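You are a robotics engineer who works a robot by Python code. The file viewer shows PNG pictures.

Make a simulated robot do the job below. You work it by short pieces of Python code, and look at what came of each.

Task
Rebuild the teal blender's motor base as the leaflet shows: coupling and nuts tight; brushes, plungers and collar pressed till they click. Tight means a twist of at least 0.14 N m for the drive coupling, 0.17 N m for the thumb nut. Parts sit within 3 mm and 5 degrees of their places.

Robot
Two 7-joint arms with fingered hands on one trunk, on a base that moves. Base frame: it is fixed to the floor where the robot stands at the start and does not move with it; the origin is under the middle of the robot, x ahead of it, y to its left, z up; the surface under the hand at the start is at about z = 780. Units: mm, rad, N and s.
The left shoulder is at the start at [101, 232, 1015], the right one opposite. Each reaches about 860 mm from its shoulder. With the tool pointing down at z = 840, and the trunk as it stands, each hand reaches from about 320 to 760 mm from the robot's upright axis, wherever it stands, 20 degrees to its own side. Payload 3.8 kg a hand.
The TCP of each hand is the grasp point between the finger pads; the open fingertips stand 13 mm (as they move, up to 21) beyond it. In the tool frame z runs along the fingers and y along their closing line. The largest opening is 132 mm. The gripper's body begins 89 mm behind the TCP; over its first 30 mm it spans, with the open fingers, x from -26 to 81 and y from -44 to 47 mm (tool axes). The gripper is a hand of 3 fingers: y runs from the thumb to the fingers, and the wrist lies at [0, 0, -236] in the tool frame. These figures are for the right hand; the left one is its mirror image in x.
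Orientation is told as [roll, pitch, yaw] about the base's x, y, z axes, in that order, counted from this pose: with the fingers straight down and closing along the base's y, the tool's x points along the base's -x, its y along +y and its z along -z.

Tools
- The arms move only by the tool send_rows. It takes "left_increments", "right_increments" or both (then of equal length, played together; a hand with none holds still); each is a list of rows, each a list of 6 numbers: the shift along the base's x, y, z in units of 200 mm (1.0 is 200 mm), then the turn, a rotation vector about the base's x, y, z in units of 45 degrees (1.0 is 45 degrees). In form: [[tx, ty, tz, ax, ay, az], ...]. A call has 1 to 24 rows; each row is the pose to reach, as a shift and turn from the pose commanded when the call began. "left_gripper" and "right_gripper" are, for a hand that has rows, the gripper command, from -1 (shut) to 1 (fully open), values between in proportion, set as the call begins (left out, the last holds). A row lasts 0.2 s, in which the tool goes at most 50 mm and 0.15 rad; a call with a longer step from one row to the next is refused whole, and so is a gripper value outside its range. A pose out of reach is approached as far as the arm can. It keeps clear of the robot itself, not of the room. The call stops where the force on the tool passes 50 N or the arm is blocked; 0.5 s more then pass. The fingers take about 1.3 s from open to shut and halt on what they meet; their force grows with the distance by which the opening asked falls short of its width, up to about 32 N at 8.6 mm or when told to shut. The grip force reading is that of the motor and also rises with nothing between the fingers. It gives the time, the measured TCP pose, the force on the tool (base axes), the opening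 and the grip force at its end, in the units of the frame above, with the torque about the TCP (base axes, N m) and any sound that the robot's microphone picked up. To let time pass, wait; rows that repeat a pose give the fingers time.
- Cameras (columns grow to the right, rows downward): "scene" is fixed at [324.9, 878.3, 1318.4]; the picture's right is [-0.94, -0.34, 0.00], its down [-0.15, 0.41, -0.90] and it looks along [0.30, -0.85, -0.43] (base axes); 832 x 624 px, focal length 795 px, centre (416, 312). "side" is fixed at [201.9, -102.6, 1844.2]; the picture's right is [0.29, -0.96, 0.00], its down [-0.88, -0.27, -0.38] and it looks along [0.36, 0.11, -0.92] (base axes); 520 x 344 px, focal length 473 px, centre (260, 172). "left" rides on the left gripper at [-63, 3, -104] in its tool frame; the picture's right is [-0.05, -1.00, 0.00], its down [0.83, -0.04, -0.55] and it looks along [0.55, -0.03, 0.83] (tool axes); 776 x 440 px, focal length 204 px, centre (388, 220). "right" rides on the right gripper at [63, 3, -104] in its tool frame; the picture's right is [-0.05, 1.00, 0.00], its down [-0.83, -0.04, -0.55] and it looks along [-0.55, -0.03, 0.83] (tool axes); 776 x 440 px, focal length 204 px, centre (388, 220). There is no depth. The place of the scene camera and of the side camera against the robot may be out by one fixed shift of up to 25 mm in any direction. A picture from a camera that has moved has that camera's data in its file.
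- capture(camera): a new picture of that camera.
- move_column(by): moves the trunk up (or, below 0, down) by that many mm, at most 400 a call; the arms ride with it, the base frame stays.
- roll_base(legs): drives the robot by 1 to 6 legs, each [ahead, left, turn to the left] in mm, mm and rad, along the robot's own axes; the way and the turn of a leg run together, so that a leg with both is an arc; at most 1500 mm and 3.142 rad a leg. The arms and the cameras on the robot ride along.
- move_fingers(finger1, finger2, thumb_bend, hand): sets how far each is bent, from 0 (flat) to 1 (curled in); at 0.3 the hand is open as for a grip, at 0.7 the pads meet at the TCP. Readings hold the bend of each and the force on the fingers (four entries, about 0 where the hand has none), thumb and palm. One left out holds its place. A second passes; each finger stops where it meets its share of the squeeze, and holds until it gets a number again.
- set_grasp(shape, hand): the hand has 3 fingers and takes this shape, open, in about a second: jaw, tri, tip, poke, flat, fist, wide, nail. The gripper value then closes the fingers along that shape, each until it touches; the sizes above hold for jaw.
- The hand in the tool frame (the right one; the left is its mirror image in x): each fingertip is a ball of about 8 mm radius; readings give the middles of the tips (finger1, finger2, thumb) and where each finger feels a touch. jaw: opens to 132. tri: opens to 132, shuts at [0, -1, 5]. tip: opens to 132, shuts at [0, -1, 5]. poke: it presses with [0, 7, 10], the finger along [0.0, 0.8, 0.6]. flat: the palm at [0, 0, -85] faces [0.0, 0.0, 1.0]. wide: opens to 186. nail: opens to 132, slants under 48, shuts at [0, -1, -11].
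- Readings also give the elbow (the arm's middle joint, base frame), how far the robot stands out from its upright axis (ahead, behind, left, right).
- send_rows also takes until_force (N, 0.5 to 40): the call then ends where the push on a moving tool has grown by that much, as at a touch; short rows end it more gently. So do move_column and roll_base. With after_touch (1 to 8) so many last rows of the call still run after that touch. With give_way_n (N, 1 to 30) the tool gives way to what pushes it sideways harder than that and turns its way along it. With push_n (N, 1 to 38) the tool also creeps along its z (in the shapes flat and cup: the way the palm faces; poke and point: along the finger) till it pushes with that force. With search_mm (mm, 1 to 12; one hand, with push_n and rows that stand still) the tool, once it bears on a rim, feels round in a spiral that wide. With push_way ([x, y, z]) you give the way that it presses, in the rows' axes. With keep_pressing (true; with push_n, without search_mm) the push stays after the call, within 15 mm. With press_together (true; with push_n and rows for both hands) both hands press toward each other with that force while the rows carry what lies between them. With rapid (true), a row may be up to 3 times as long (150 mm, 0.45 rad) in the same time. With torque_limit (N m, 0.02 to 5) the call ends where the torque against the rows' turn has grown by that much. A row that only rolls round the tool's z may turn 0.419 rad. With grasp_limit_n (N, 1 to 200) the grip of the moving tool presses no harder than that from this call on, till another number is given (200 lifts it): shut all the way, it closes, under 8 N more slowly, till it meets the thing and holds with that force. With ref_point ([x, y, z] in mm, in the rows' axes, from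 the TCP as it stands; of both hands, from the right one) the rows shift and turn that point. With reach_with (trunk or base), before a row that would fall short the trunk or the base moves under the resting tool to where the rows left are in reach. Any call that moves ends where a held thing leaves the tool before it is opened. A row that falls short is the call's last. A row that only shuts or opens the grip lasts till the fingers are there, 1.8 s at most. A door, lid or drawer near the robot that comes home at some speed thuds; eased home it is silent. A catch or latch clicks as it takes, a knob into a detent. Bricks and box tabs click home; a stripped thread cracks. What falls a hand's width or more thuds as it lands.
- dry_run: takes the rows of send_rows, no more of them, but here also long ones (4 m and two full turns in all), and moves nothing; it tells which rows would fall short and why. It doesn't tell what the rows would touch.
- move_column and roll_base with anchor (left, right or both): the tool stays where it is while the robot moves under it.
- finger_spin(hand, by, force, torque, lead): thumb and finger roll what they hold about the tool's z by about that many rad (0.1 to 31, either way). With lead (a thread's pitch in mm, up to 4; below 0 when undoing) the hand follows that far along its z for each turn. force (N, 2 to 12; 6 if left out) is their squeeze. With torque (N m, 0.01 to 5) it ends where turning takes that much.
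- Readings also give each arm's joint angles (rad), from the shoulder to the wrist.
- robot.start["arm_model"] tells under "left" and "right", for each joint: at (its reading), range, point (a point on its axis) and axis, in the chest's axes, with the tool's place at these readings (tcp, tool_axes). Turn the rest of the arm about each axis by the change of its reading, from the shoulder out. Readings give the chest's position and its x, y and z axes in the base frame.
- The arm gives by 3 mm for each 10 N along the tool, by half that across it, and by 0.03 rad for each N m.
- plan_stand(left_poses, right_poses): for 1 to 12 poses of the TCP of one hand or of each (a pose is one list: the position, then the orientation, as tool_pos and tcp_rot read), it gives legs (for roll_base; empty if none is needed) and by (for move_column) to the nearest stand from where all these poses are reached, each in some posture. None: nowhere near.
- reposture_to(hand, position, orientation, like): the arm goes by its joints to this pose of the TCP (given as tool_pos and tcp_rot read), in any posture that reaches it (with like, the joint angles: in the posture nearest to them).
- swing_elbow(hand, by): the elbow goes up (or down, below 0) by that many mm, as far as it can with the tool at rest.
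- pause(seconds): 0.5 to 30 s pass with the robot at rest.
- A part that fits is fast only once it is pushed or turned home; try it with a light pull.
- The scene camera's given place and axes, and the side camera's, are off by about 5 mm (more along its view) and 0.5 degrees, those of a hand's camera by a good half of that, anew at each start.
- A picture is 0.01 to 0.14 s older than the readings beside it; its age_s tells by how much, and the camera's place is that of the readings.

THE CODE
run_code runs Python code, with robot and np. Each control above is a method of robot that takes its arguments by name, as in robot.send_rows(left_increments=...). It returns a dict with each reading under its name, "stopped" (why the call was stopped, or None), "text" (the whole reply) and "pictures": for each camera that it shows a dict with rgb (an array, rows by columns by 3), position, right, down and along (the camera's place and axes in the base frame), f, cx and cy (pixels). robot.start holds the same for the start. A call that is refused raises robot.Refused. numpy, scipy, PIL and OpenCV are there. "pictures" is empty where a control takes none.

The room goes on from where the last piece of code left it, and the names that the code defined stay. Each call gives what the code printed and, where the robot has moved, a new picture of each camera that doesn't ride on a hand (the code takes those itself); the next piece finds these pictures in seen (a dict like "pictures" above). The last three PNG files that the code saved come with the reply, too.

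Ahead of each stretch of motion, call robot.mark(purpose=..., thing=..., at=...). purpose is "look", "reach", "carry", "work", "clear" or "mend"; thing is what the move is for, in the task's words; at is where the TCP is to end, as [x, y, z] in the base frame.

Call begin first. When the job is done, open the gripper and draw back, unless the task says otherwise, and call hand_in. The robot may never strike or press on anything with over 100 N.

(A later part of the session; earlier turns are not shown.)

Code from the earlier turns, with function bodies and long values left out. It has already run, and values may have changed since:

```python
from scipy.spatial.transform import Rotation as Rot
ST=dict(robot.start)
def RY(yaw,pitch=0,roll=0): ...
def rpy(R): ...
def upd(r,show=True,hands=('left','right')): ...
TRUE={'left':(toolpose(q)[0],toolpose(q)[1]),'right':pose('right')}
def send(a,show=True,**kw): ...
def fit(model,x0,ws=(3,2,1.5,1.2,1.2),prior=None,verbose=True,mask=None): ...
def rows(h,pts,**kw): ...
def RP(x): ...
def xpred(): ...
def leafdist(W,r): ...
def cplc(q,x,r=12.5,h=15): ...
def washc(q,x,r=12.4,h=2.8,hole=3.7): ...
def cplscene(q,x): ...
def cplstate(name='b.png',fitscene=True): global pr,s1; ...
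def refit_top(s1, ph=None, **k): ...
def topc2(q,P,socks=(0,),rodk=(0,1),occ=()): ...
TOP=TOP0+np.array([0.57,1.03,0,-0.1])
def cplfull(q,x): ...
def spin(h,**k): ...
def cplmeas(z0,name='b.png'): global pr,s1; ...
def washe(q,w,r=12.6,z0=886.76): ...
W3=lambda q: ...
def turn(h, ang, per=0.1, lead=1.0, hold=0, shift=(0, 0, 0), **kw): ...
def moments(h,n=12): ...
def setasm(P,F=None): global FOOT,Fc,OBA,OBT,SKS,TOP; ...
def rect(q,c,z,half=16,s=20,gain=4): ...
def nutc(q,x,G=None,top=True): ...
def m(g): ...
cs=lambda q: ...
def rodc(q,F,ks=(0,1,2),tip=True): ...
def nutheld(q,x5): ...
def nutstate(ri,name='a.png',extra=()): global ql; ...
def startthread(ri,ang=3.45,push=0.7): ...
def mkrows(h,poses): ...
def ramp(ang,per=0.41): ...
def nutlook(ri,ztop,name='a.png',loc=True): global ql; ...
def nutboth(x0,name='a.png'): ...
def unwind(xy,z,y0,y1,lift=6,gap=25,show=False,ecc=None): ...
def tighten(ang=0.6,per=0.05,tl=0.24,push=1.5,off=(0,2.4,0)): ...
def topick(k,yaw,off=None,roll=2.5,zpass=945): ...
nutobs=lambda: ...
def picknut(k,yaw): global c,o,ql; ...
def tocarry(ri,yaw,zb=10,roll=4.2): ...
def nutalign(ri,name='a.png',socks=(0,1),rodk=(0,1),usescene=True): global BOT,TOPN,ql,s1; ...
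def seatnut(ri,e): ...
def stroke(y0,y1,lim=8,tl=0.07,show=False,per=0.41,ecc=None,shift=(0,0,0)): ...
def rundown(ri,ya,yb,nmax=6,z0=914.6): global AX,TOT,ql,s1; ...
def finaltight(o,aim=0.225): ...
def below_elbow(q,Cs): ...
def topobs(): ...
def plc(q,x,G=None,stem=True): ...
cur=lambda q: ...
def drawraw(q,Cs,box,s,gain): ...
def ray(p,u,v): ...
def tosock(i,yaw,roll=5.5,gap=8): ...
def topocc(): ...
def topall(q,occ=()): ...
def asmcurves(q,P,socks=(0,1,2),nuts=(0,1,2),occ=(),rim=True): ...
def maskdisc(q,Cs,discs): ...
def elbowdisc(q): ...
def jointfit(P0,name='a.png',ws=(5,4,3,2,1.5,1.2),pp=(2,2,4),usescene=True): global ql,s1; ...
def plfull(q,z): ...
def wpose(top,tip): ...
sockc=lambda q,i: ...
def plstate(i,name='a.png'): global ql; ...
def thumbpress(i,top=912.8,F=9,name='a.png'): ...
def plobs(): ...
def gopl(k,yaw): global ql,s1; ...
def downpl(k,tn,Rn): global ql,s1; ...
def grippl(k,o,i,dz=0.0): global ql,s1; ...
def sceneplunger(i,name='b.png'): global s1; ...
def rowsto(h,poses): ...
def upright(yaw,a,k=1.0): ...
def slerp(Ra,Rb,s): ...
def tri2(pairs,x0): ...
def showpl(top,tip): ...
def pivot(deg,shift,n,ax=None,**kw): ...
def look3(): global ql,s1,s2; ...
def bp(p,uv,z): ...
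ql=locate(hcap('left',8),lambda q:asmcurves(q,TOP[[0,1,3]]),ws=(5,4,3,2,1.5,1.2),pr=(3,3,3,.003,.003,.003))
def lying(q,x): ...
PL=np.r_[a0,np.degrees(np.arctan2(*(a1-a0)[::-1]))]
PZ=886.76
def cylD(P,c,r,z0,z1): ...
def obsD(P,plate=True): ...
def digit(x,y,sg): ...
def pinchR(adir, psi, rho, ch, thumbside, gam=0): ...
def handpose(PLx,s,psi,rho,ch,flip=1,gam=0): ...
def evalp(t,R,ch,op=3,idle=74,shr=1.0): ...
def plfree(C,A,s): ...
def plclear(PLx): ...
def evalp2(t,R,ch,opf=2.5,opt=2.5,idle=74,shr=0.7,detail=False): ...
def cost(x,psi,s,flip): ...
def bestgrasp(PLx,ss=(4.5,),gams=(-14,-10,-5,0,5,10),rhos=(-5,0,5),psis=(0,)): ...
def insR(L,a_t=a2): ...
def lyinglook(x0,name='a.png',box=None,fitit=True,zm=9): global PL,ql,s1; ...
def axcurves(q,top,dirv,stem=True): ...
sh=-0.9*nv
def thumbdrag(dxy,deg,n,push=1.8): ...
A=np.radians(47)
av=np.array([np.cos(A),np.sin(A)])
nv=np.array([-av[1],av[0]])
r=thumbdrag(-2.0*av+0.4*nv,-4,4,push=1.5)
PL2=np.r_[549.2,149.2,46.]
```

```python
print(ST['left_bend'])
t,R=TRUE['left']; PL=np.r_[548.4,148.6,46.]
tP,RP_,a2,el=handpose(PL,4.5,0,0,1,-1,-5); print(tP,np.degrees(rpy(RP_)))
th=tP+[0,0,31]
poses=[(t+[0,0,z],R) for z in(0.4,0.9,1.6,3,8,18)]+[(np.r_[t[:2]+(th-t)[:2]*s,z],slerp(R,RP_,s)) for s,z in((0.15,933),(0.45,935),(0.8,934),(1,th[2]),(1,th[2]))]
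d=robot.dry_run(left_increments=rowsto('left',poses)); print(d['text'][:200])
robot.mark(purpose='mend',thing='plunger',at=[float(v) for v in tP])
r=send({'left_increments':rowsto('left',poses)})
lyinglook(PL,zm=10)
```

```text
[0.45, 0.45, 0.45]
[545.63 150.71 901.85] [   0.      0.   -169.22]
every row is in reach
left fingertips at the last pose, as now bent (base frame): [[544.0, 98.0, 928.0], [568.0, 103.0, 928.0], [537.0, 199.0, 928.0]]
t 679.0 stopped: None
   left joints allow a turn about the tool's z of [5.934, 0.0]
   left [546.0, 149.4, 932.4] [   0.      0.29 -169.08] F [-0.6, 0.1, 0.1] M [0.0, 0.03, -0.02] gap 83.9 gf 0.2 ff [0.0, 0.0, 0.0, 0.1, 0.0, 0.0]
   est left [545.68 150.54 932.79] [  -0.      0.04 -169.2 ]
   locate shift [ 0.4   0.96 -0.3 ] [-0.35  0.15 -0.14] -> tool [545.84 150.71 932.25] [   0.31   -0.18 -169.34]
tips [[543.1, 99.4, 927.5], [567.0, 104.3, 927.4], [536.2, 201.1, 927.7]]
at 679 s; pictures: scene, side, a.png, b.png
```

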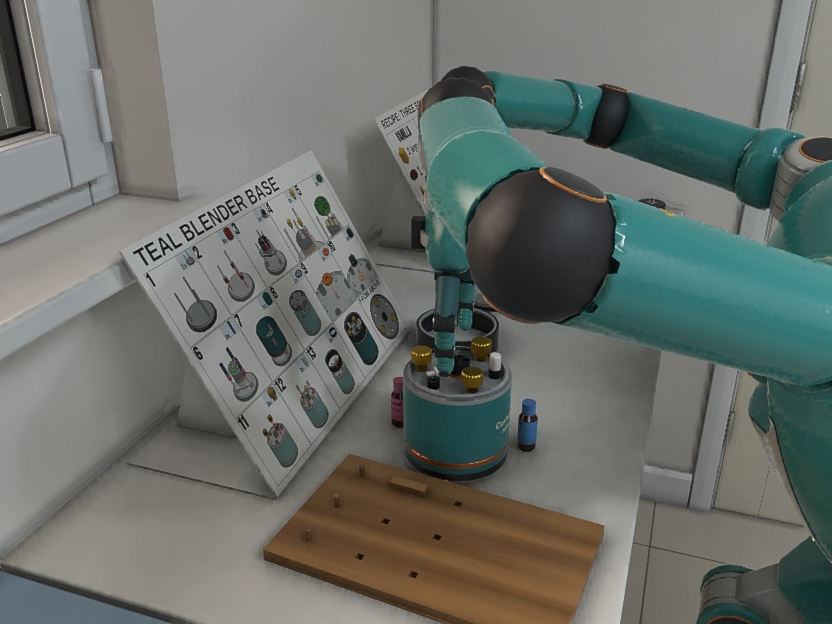

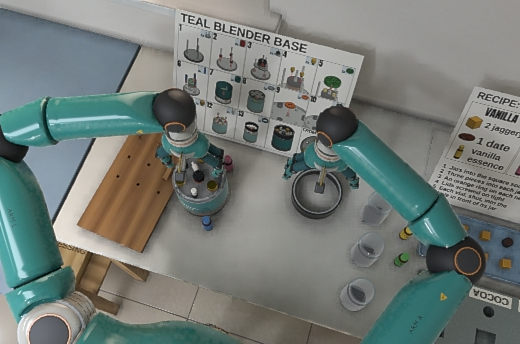

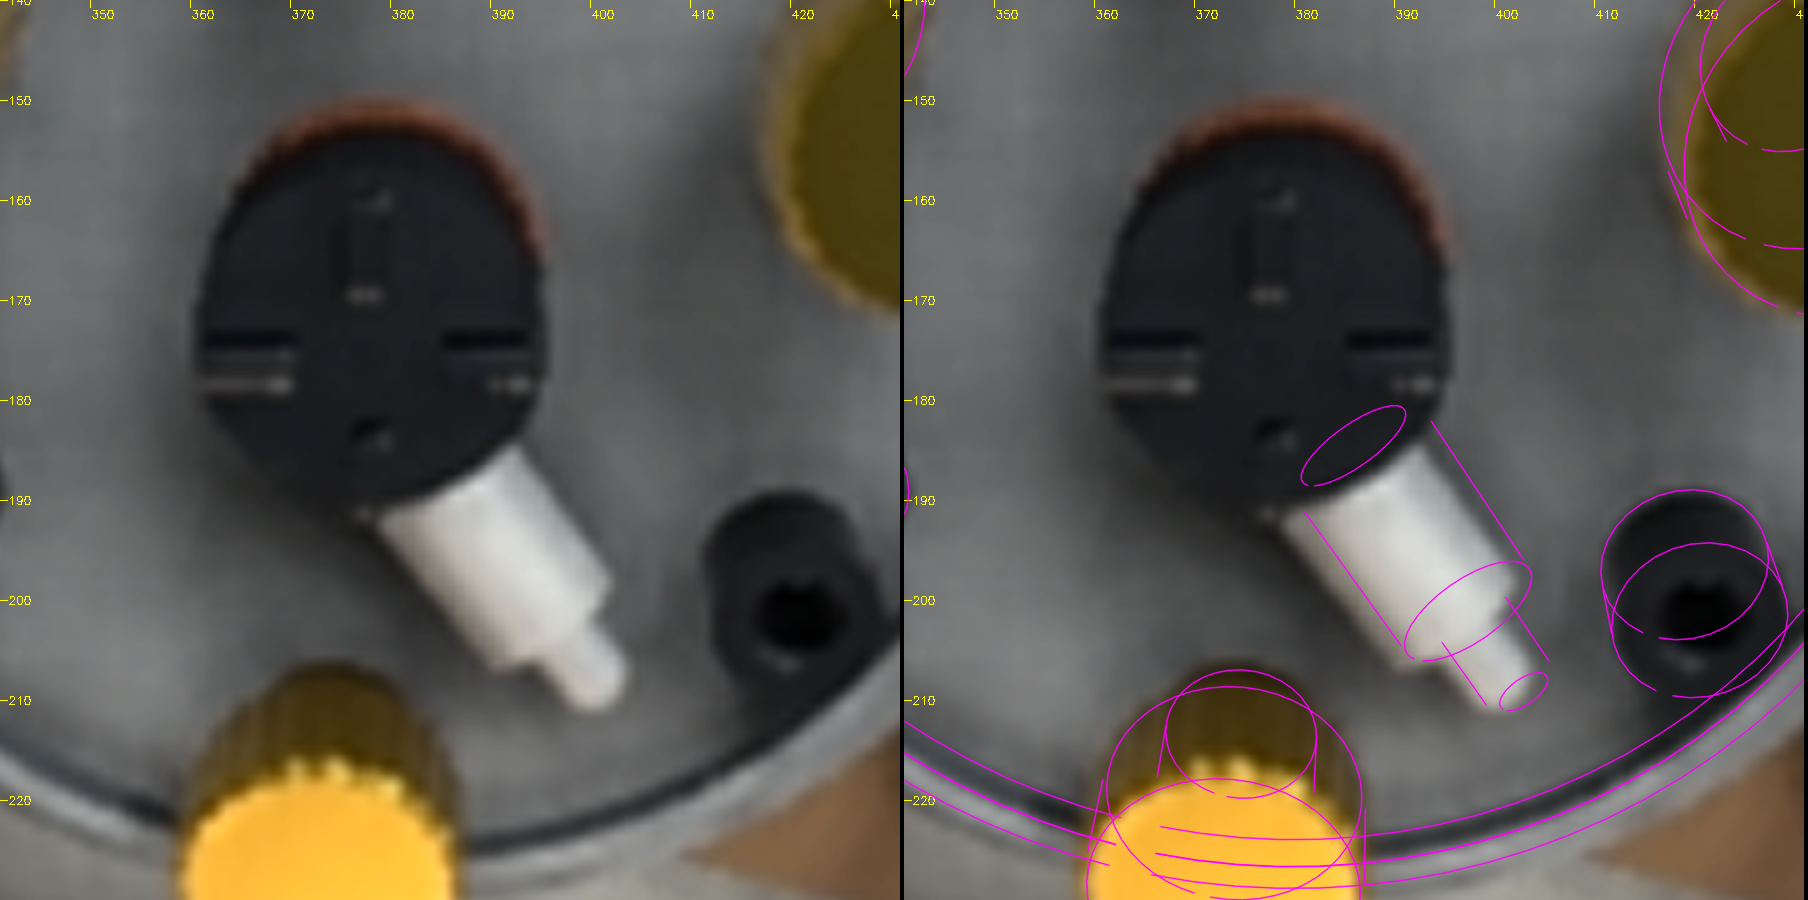

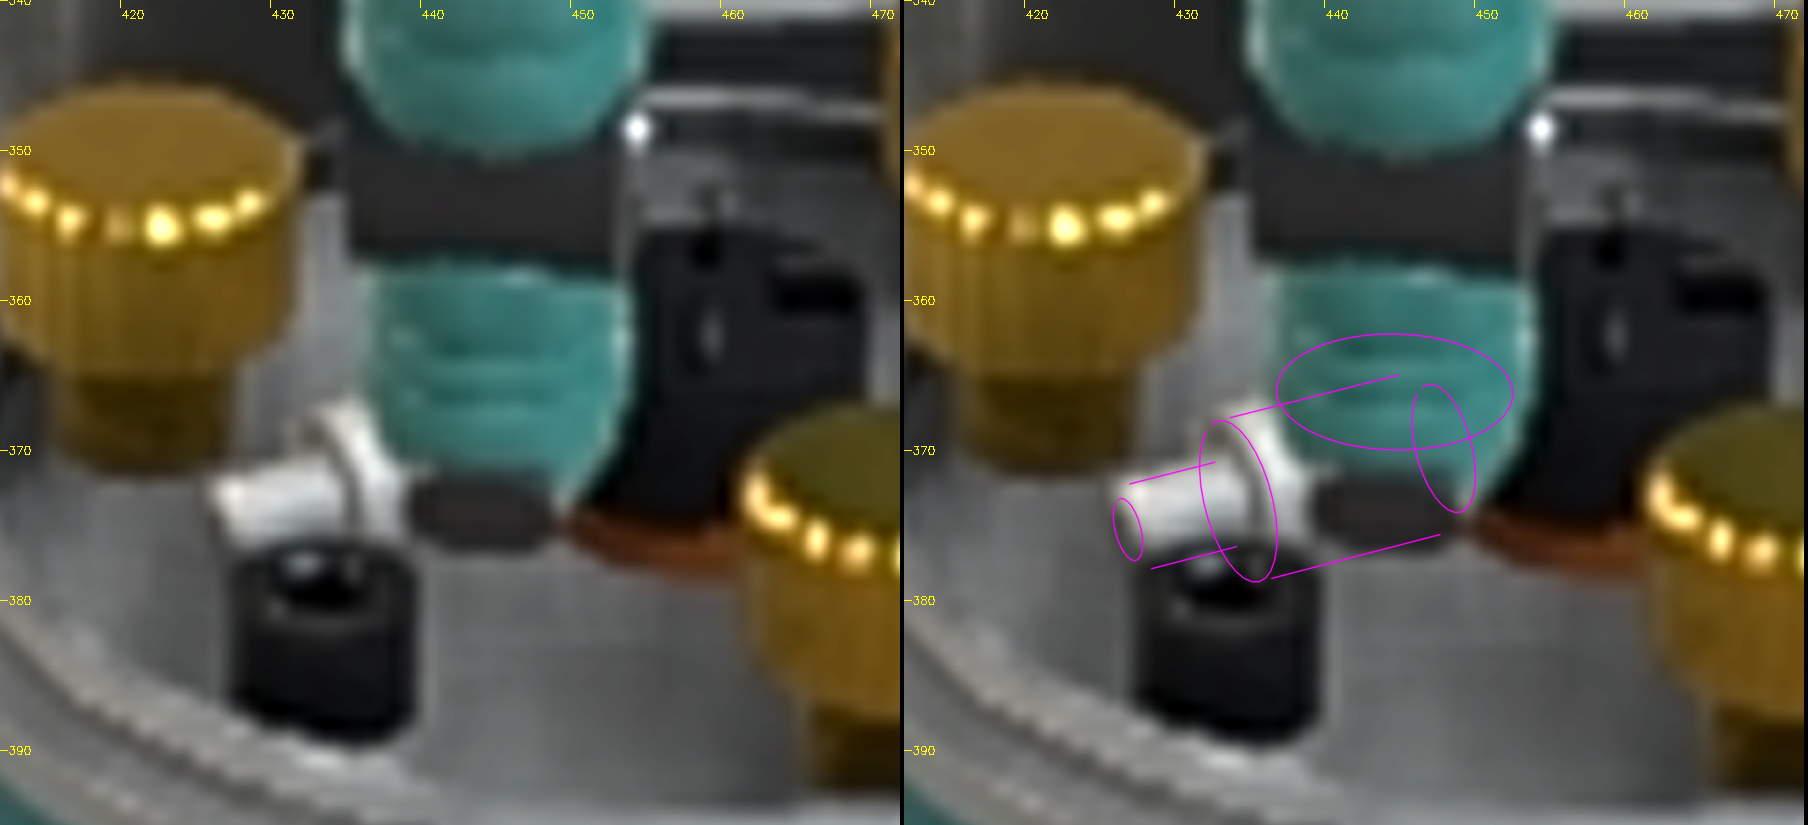

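```python
def fitlying(x0,q):
    def m(x):
        Cs=lying(q,x); o=[]
        for k in(0,1,4,5):
            C=Cs[k]; P=np.asarray(C); A=np.radians(x[2]); s=(P[:,:2]-x[:2])@[np.cos(A),np.sin(A)]; C.ok=(s>6); o.append((q,C))
        return o
    return fit(m,x0,ws=(3,2,1.5,1.2),prior=(2,2,5))
x=fitlying(PL+[1,-1,0],ql); print(x)
# axial place from the shoulder corners
c1=bp(ql,(402.2,198.0),892.76); c2=bp(ql,(390.7,207.2),892.76); A=np.radians(x[2]); av=np.array([np.cos(A),np.sin(A)]); print(((c1+c2)/2-x[:2])@av, np.linalg.norm(c1-c2))
x[:2]+=av*(((c1+c2)/2-x[:2])@av-17); PL=x; print(PL,np.linalg.norm(PL[:2]-TOP[:2]),np.degrees(np.arctan2(*(PL[:2]-TOP[:2])[::-1])))
r=robot.move_fingers(finger1=0.3,finger2=0.665,thumb_bend=0.665,hand='left'); upd(r,True,['left']); print(r['left_fingertips'],r['left_bend'])
lyinglook(PL,zm=10)
```

```text
fit [549.76 147.27  47.24] n 23 medres 0.16
[549.76 147.27  47.24]
17.92736688207752 12.481997034652446
[550.39 147.95  47.24] 13.325431517240245 33.57700826304403
t 680.2 stopped: None
   left_mean force [0.05, -0.13, -0.22]
   right_mean force [0.06, -0.09, -0.3]
   left [546.1, 148.9, 932.4] [  -0.06    0.29 -169.19] F [0.0, 0.3, -0.2] M [-0.01, -0.02, 0.03] gap 75.1 gf 0.0 ff [0.0, 0.0, 0.1, 0.0, 0.0, 0.0]
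[[-12.1, 74.0, 5.7], [11.5, 14.6, 4.6], [-0.4, -16.7, 4.8]] [0.3, 0.66, 0.66]
   locate shift [ 0.61 -0.11  0.21] [-0.1   0.25 -0.03] -> tool [545.99 150.39 932.18] [   0.36   -0.44 -169.37]
tips [[547.7, 75.4, 927.0], [560.0, 138.1, 927.6], [542.5, 166.7, 927.3]]
at 680 s; pictures: scene, side, a.png, b.png
```

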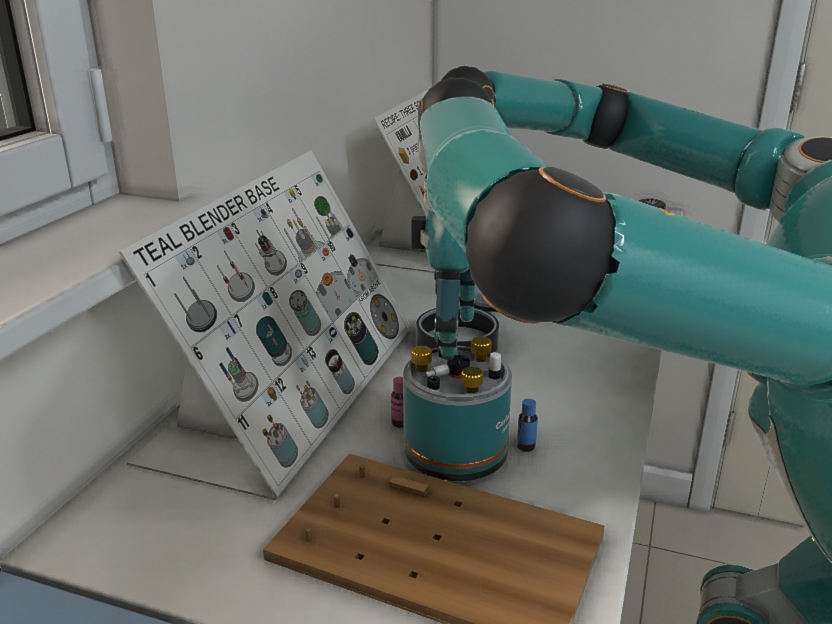

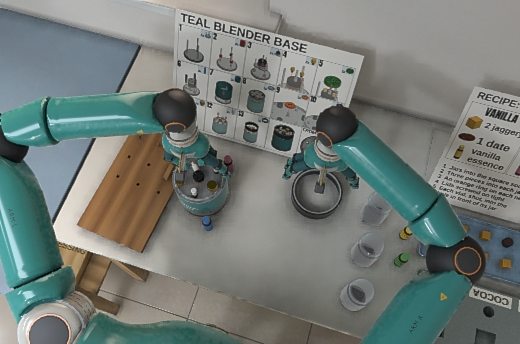

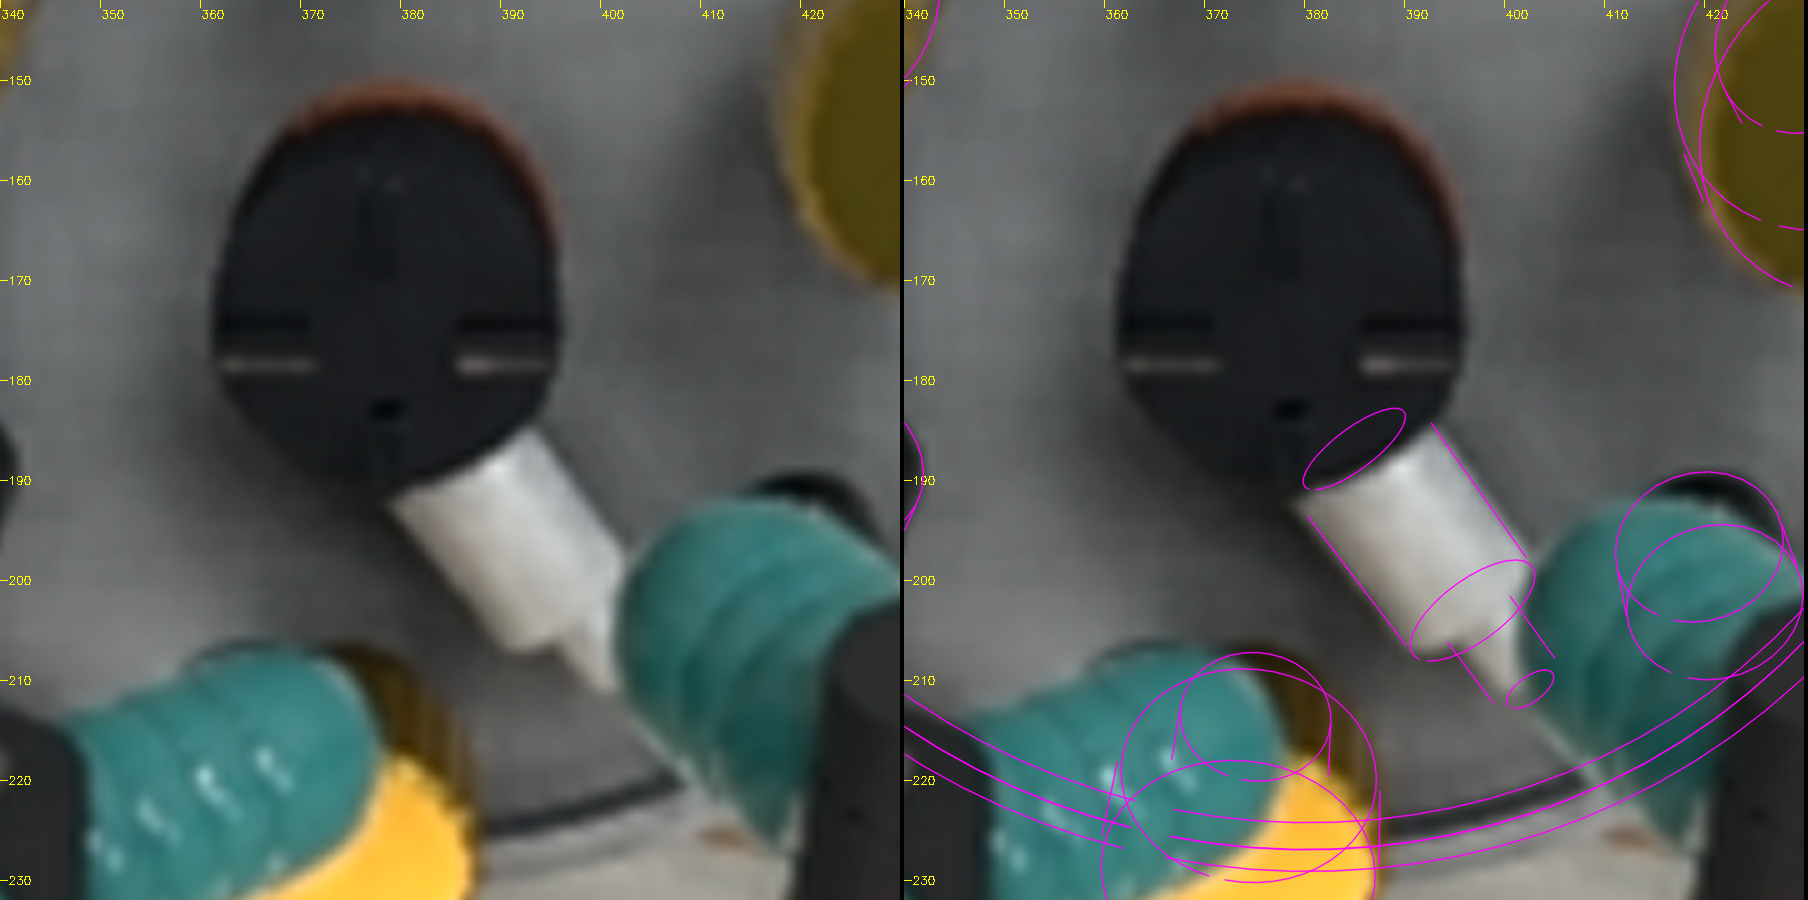

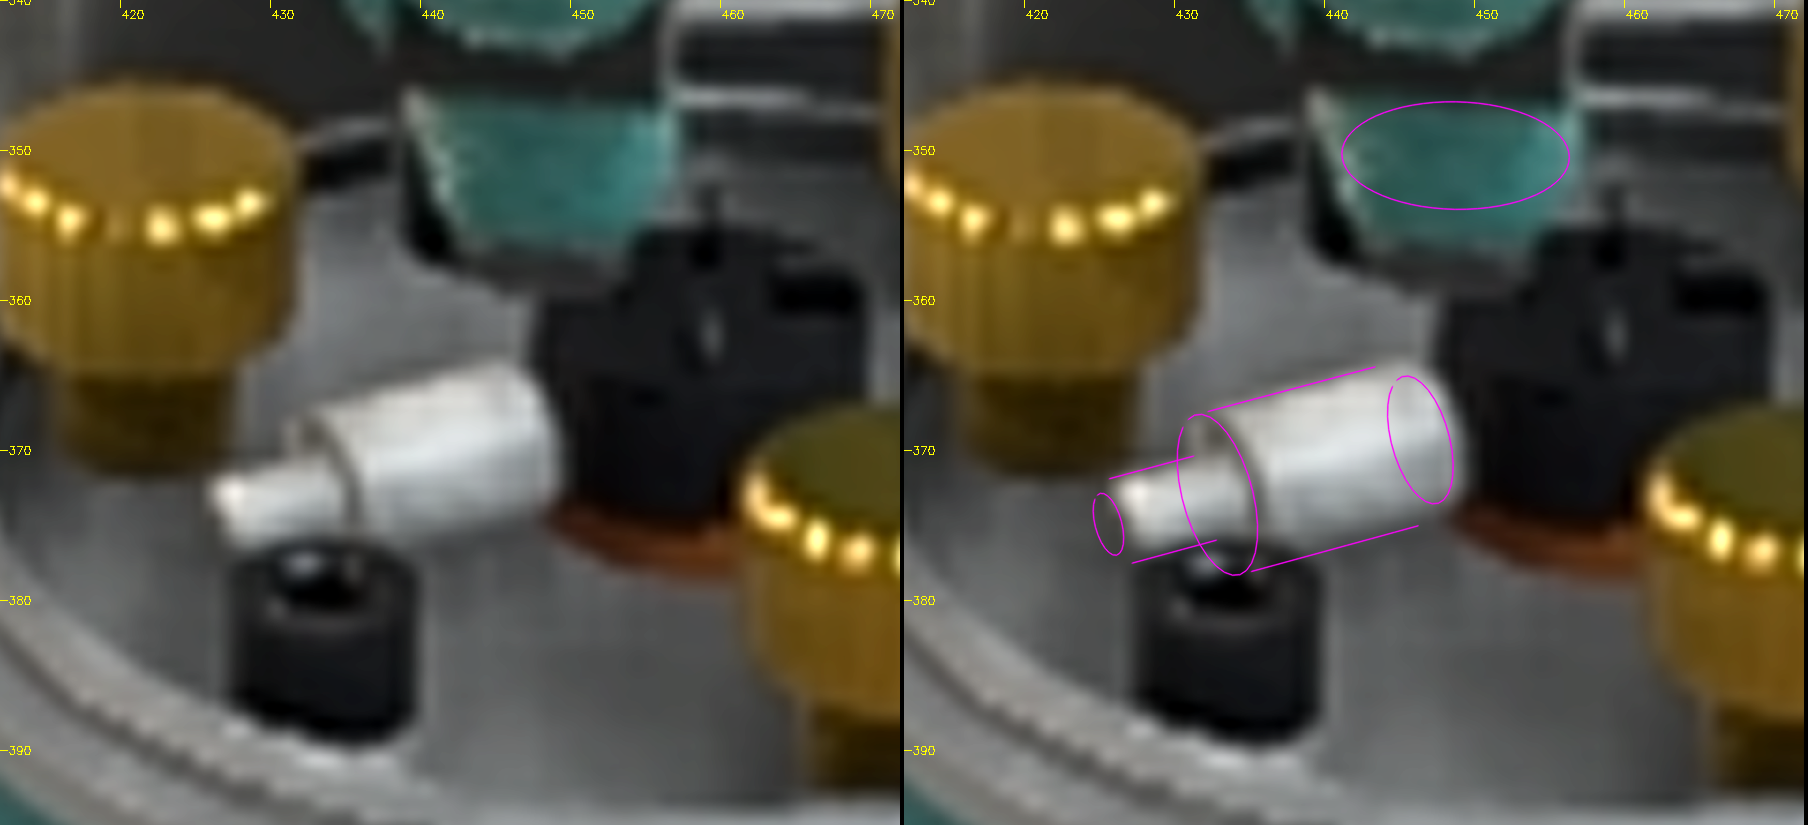

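```python
PL=np.array([549.7,147.25,47.2]); A=np.radians(PL[2]); av=np.array([np.cos(A),np.sin(A)]); nv=np.array([-av[1],av[0]])
def pl_d(P):
    d=P-np.r_[PL[:2],PZ+6]; s=d[:,:2]@av; rr=np.hypot(d[:,:2]@nv,d[:,2])-6; ds=np.maximum(-s,s-17)
    return np.where((rr>0)&(ds>0),np.hypot(rr,ds),np.maximum(rr,ds))
def ev3(t,R,yf,yt,shr=0.5):
    out={}
    for nm,S in (('f',digit(12,yf,1)),('t',digit(0,yt,-1)),('i',digit(-12,74,1))):
        P=S[:,:3]@R.T+t; rad=np.maximum(S[:,3]-shr,0.3); o=obsD(P,nm=='i'); o['cpl']=cylD(P,TOP,11.8,PZ,904)
        if nm!='i': o['plunger']=np.minimum(pl_d(P),pl_d(P+[0,0,-3]))
        for k,v in o.items(): j=np.argmin(v-rad); out[nm+':'+k]=((v-rad)[j],j)
    return sorted([(round(float(v[0]),1),k,int(v[1])) for k,v in out.items()])
for yf,yt in((14.8,16),(13,14)):
  for s in(3.5,4.5,5.5):
    b=None
    for n in np.arange(0,4.1,0.5):
      for yaw in np.arange(180,196,1.5):
        R=RY(yaw); t=np.r_[PL[:2]+s*av+n*nv,0]-R@np.array([6,-0.6,0]); t[2]=PZ+15; e=ev3(t,R,yf,yt)
        sc=min(v+(0.8 if 'plunger' in k else 0) for v,k,j in e)+0.04*(yaw-197)
        if b is None or sc>b[0]: b=(sc,n,yaw,t.round(1),e[:5])
    print(yf,yt,s,b)
```

```text
14.8 16 3.5 (np.float64(0.62), np.float64(2.5), np.float64(195.0), array([544.6, 149.4, 901.8]), [(0.3, 'f:plunger', 0), (0.7, 'f:p2', 11), (1.6, 'f:cpl', 0), (2.8, 'f:nut0', 0), (3.6, 't:nut1', 9)])
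14.8 16 4.5 (np.float64(1.02), np.float64(2.0), np.float64(195.0), array([545.6, 149.8, 901.8]), [(0.8, 'f:plunger', 0), (1.1, 'f:p2', 11), (1.6, 'f:nut0', 0), (2.6, 'f:cpl', 0), (3.5, 't:s0', 2)])
14.8 16 5.5 (np.float64(1.06), np.float64(2.0), np.float64(193.5), array([546.3, 150.7, 901.8]), [(0.7, 'f:plunger', 0), (1.2, 'f:nut0', 0), (1.4, 'f:p2', 11), (2.2, 't:s0', 2), (2.9, 'f:cpl', 0)])
13 14 3.5 (np.float64(0.7200000000000001), np.float64(1.0), np.float64(195.0), array([545.7, 148.4, 901.8]), [(0.2, 'f:plunger', 0), (0.8, 'f:p2', 11), (1.9, 'f:nut0', 0), (2.1, 'f:cpl', 0), (2.1, 't:plunger', 0)])
13 14 4.5 (np.float64(0.92), np.float64(1.0), np.float64(195.0), array([546.4, 149.1, 901.8]), [(0.2, 'f:plunger', 0), (1.0, 'f:nut0', 1), (1.5, 'f:p2', 12), (2.1, 't:plunger', 0), (2.8, 'f:cpl', 0)])
13 14 5.5 (np.float64(0.7), np.float64(1.0), np.float64(192.0), array([547. , 150.1, 901.8]), [(0.1, 'f:plunger', 0), (0.9, 'f:nut0', 0), (1.5, 'f:p2', 12), (1.9, 't:plunger', 0), (2.4, 't:s0', 3)])
at 680 s; pictures: none, as the robot has not moved
```

```python
TG=np.array([546.05,150.35,914.]); RG=RY(192); t,R=TRUE['left']
poses=[(t+(TG-t)*s,slerp(R,RG,min(1,s*1.5))) for s in(0.3,0.6,0.85,1,1)]
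r=send({'left_increments':rowsto('left',poses)},until_force=2.0); print(r['left_fingertips'],r.get('left_touch'))
lyinglook(PL,zm=10); t,R=TRUE['left']; print(ev3(t-[0,0,t[2]-901.8],R,14.8,16)[:6])
```

```text
t 681.5 stopped: None
   left joints allow a turn about the tool's z of [6.109, 0.0]
   left [546.9, 149.3, 914.5] [  -0.23    0.8  -167.53] F [0.8, -0.3, -0.2] M [0.0, -0.01, -0.05] gap 75.4 gf 0.0 ff [0.0, 0.0, 0.0, 0.0, 0.0, 0.1]
   est left [546.08 150.31 914.02] [  -0.01    0.03 -167.98]
[[-12.1, 74.0, 5.7], [11.5, 14.6, 4.6], [-0.4, -16.7, 4.8]] None
   locate shift [ 0.1  -0.38 -0.4 ] [-0.02 -0.31 -0.01] -> tool [546.74 149.87 913.94] [   0.08    0.32 -167.99]
tips [[550.4, 75.0, 908.3], [561.1, 138.0, 909.4], [542.9, 166.1, 909.1]]
[(0.3, 'f:p2', 11), (1.4, 'f:nut0', 0), (1.6, 'f:plunger', 0), (1.8, 't:s0', 2), (3.2, 'f:cpl', 0), (3.5, 't:plunger', 0)]
at 682 s; pictures: scene, side, a.png, b.png
```

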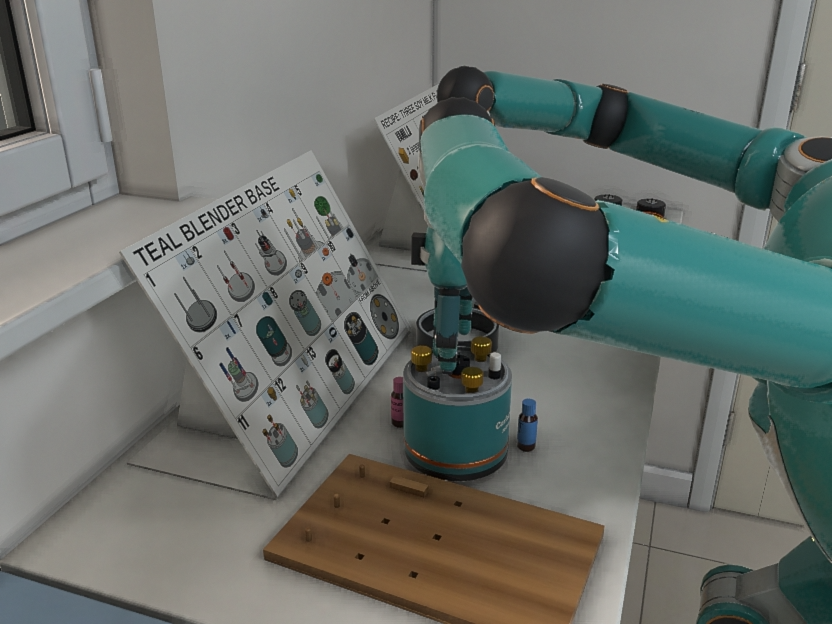

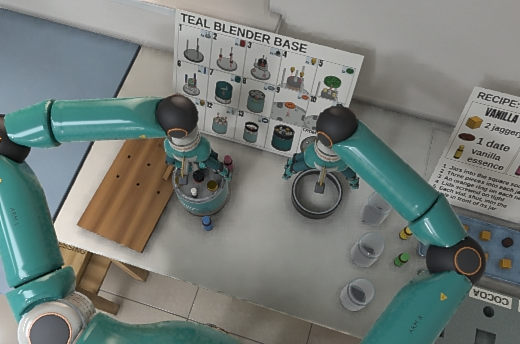

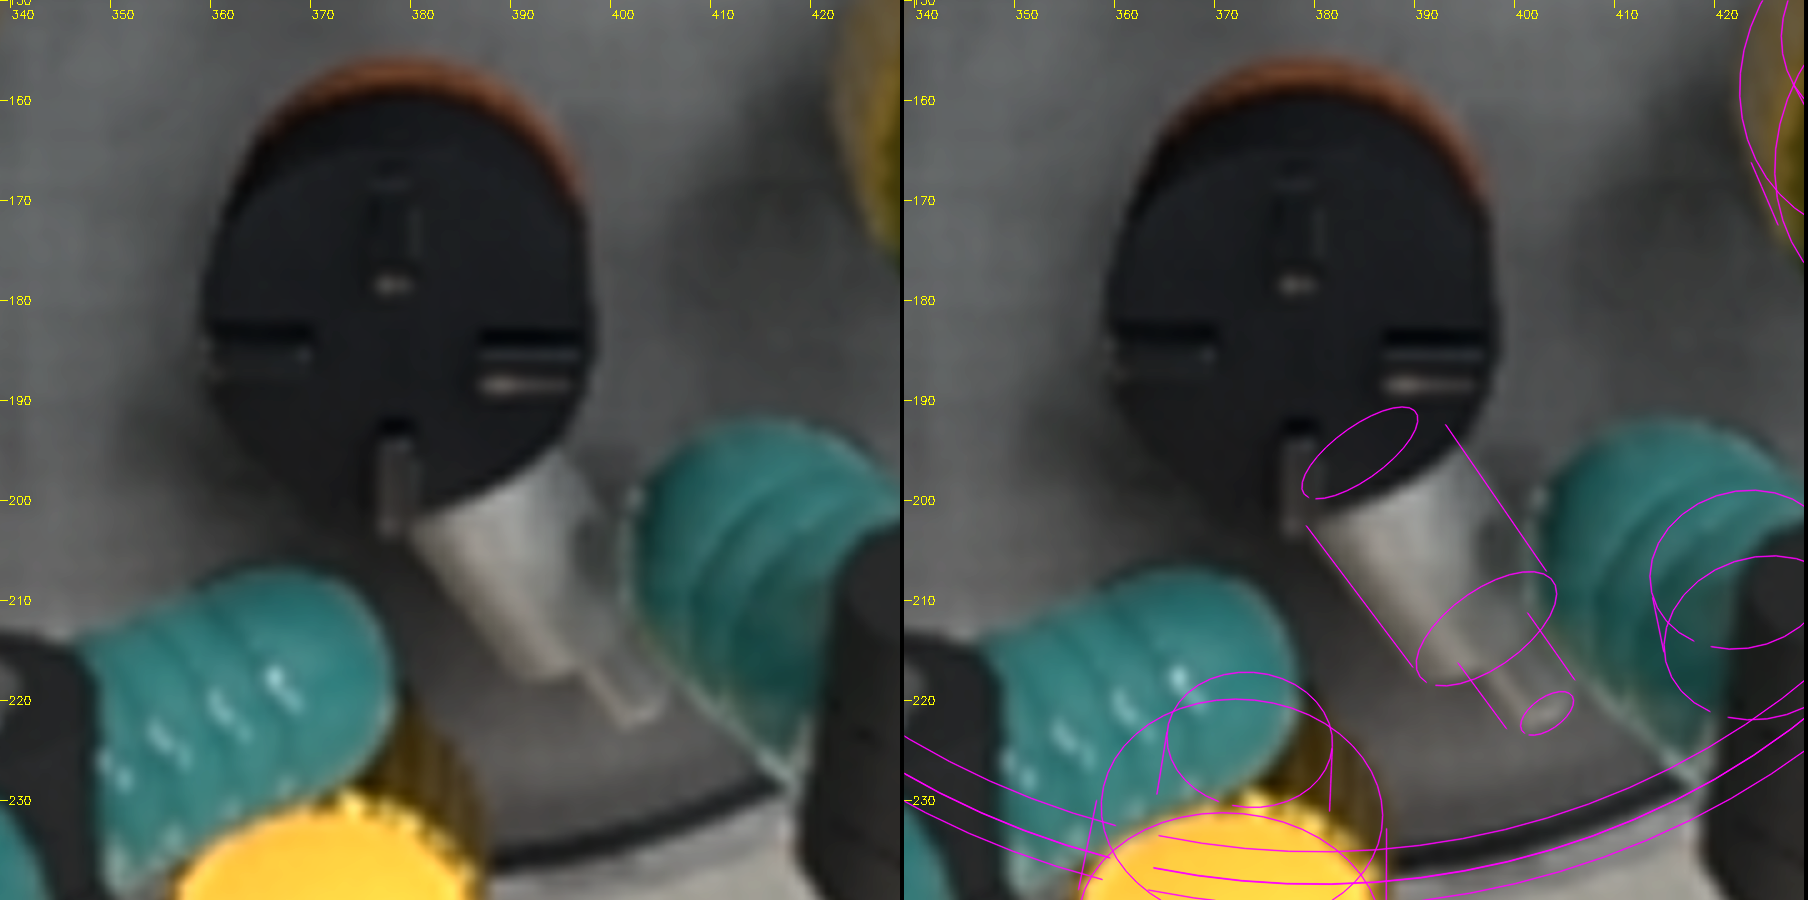

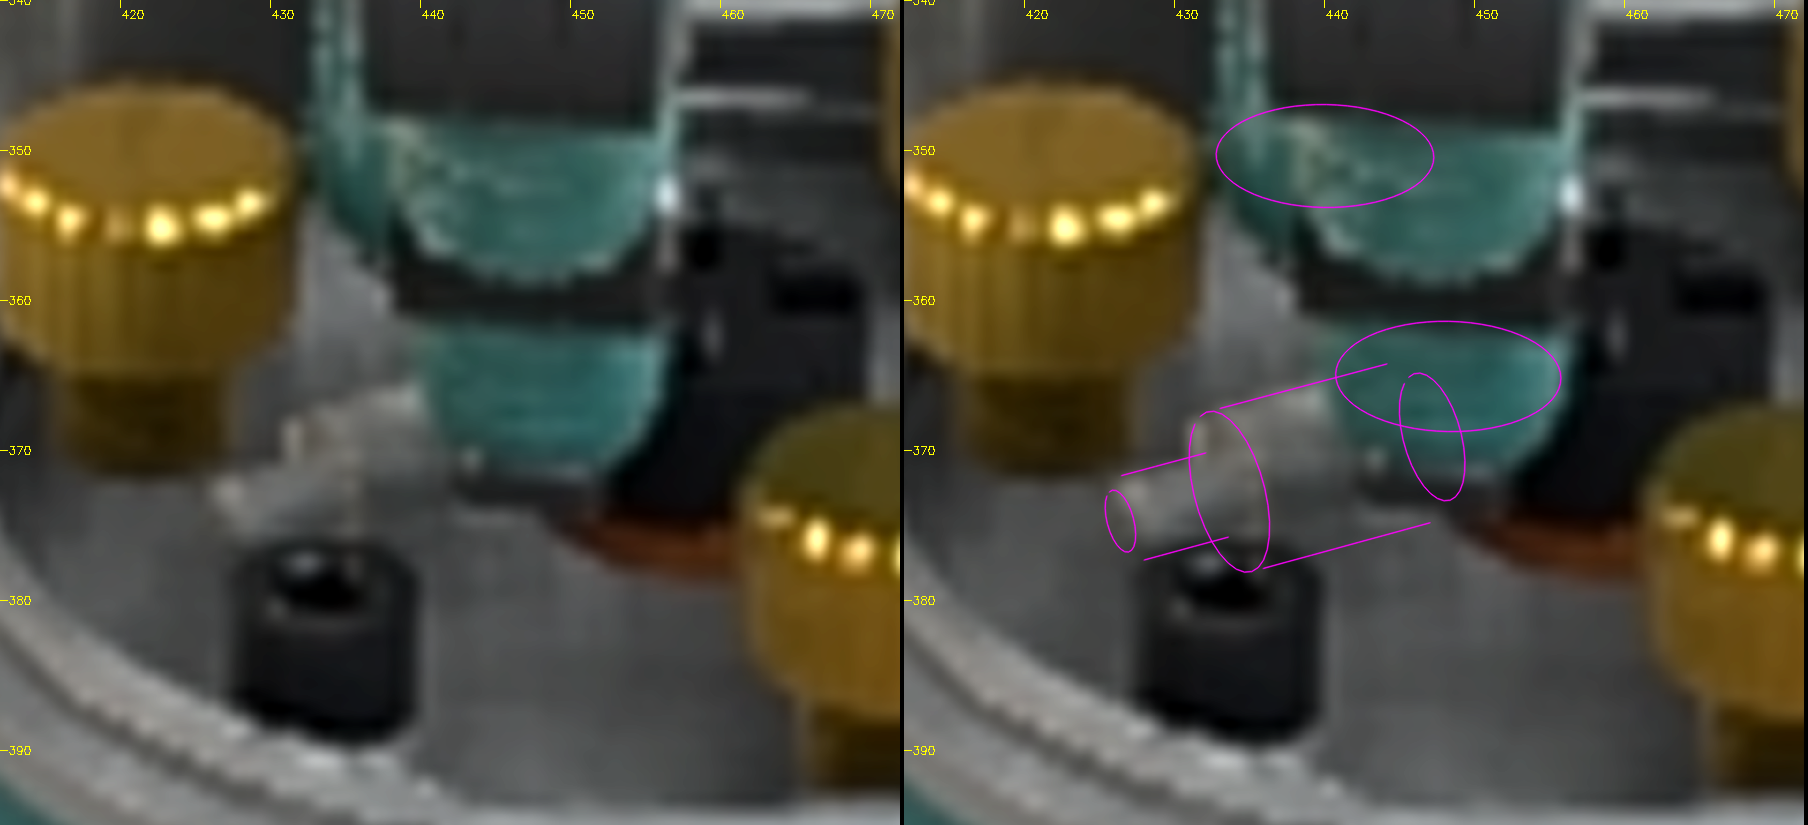

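```python
zs=[-2,-4,-6,-7.5,-9]+[-9-0.6*(i+1) for i in range(9)]
r=rows('left',[[-0.45,0.55,z] for z in zs],until_force=2.0); print(r['left_fingertips'],r.get('left_touch'))
lyinglook(PL,zm=10); t,R=TRUE['left']; print(ev3(t,R,14.8,16)[:6])
```

```text
t 684.8 stopped: None
   left_touch [None, None, [0.4, -17.8, 13.3]]
   left joints allow a turn about the tool's z of [6.109, 0.0]
   left [544.5, 151.2, 900.3] [  -0.17    0.8  -167.48] F [0.5, 0.3, 1.8] M [0.0, 0.0, 0.04] gap 75.1 gf 0.6 ff [0.0, 0.0, 0.0, 0.0, 0.3, 0.1]
   est left [546.25 150.44 899.56] [   0.07    0.33 -167.98]
[[-12.1, 74.0, 5.7], [11.5, 14.6, 4.6], [-0.4, -16.7, 4.8]] [None, None, [0.4, -17.8, 13.3]]
   locate shift [-1.45  0.5   1.35] [ 0.15 -0.16 -0.04] -> tool [545.11 151.18 901.13] [  -0.04    0.52 -168.02]
tips [[548.7, 76.3, 895.3], [559.4, 139.3, 896.6], [541.3, 167.5, 896.3]]
[(-0.5, 'f:plunger', 0), (1.2, 'f:p2', 12), (1.4, 'f:cpl', 0), (2.1, 't:s0', 2), (2.5, 'f:nut0', 0), (3.1, 'i:plate', 0)]
at 695 s; pictures: scene, side, a.png, b.png
```

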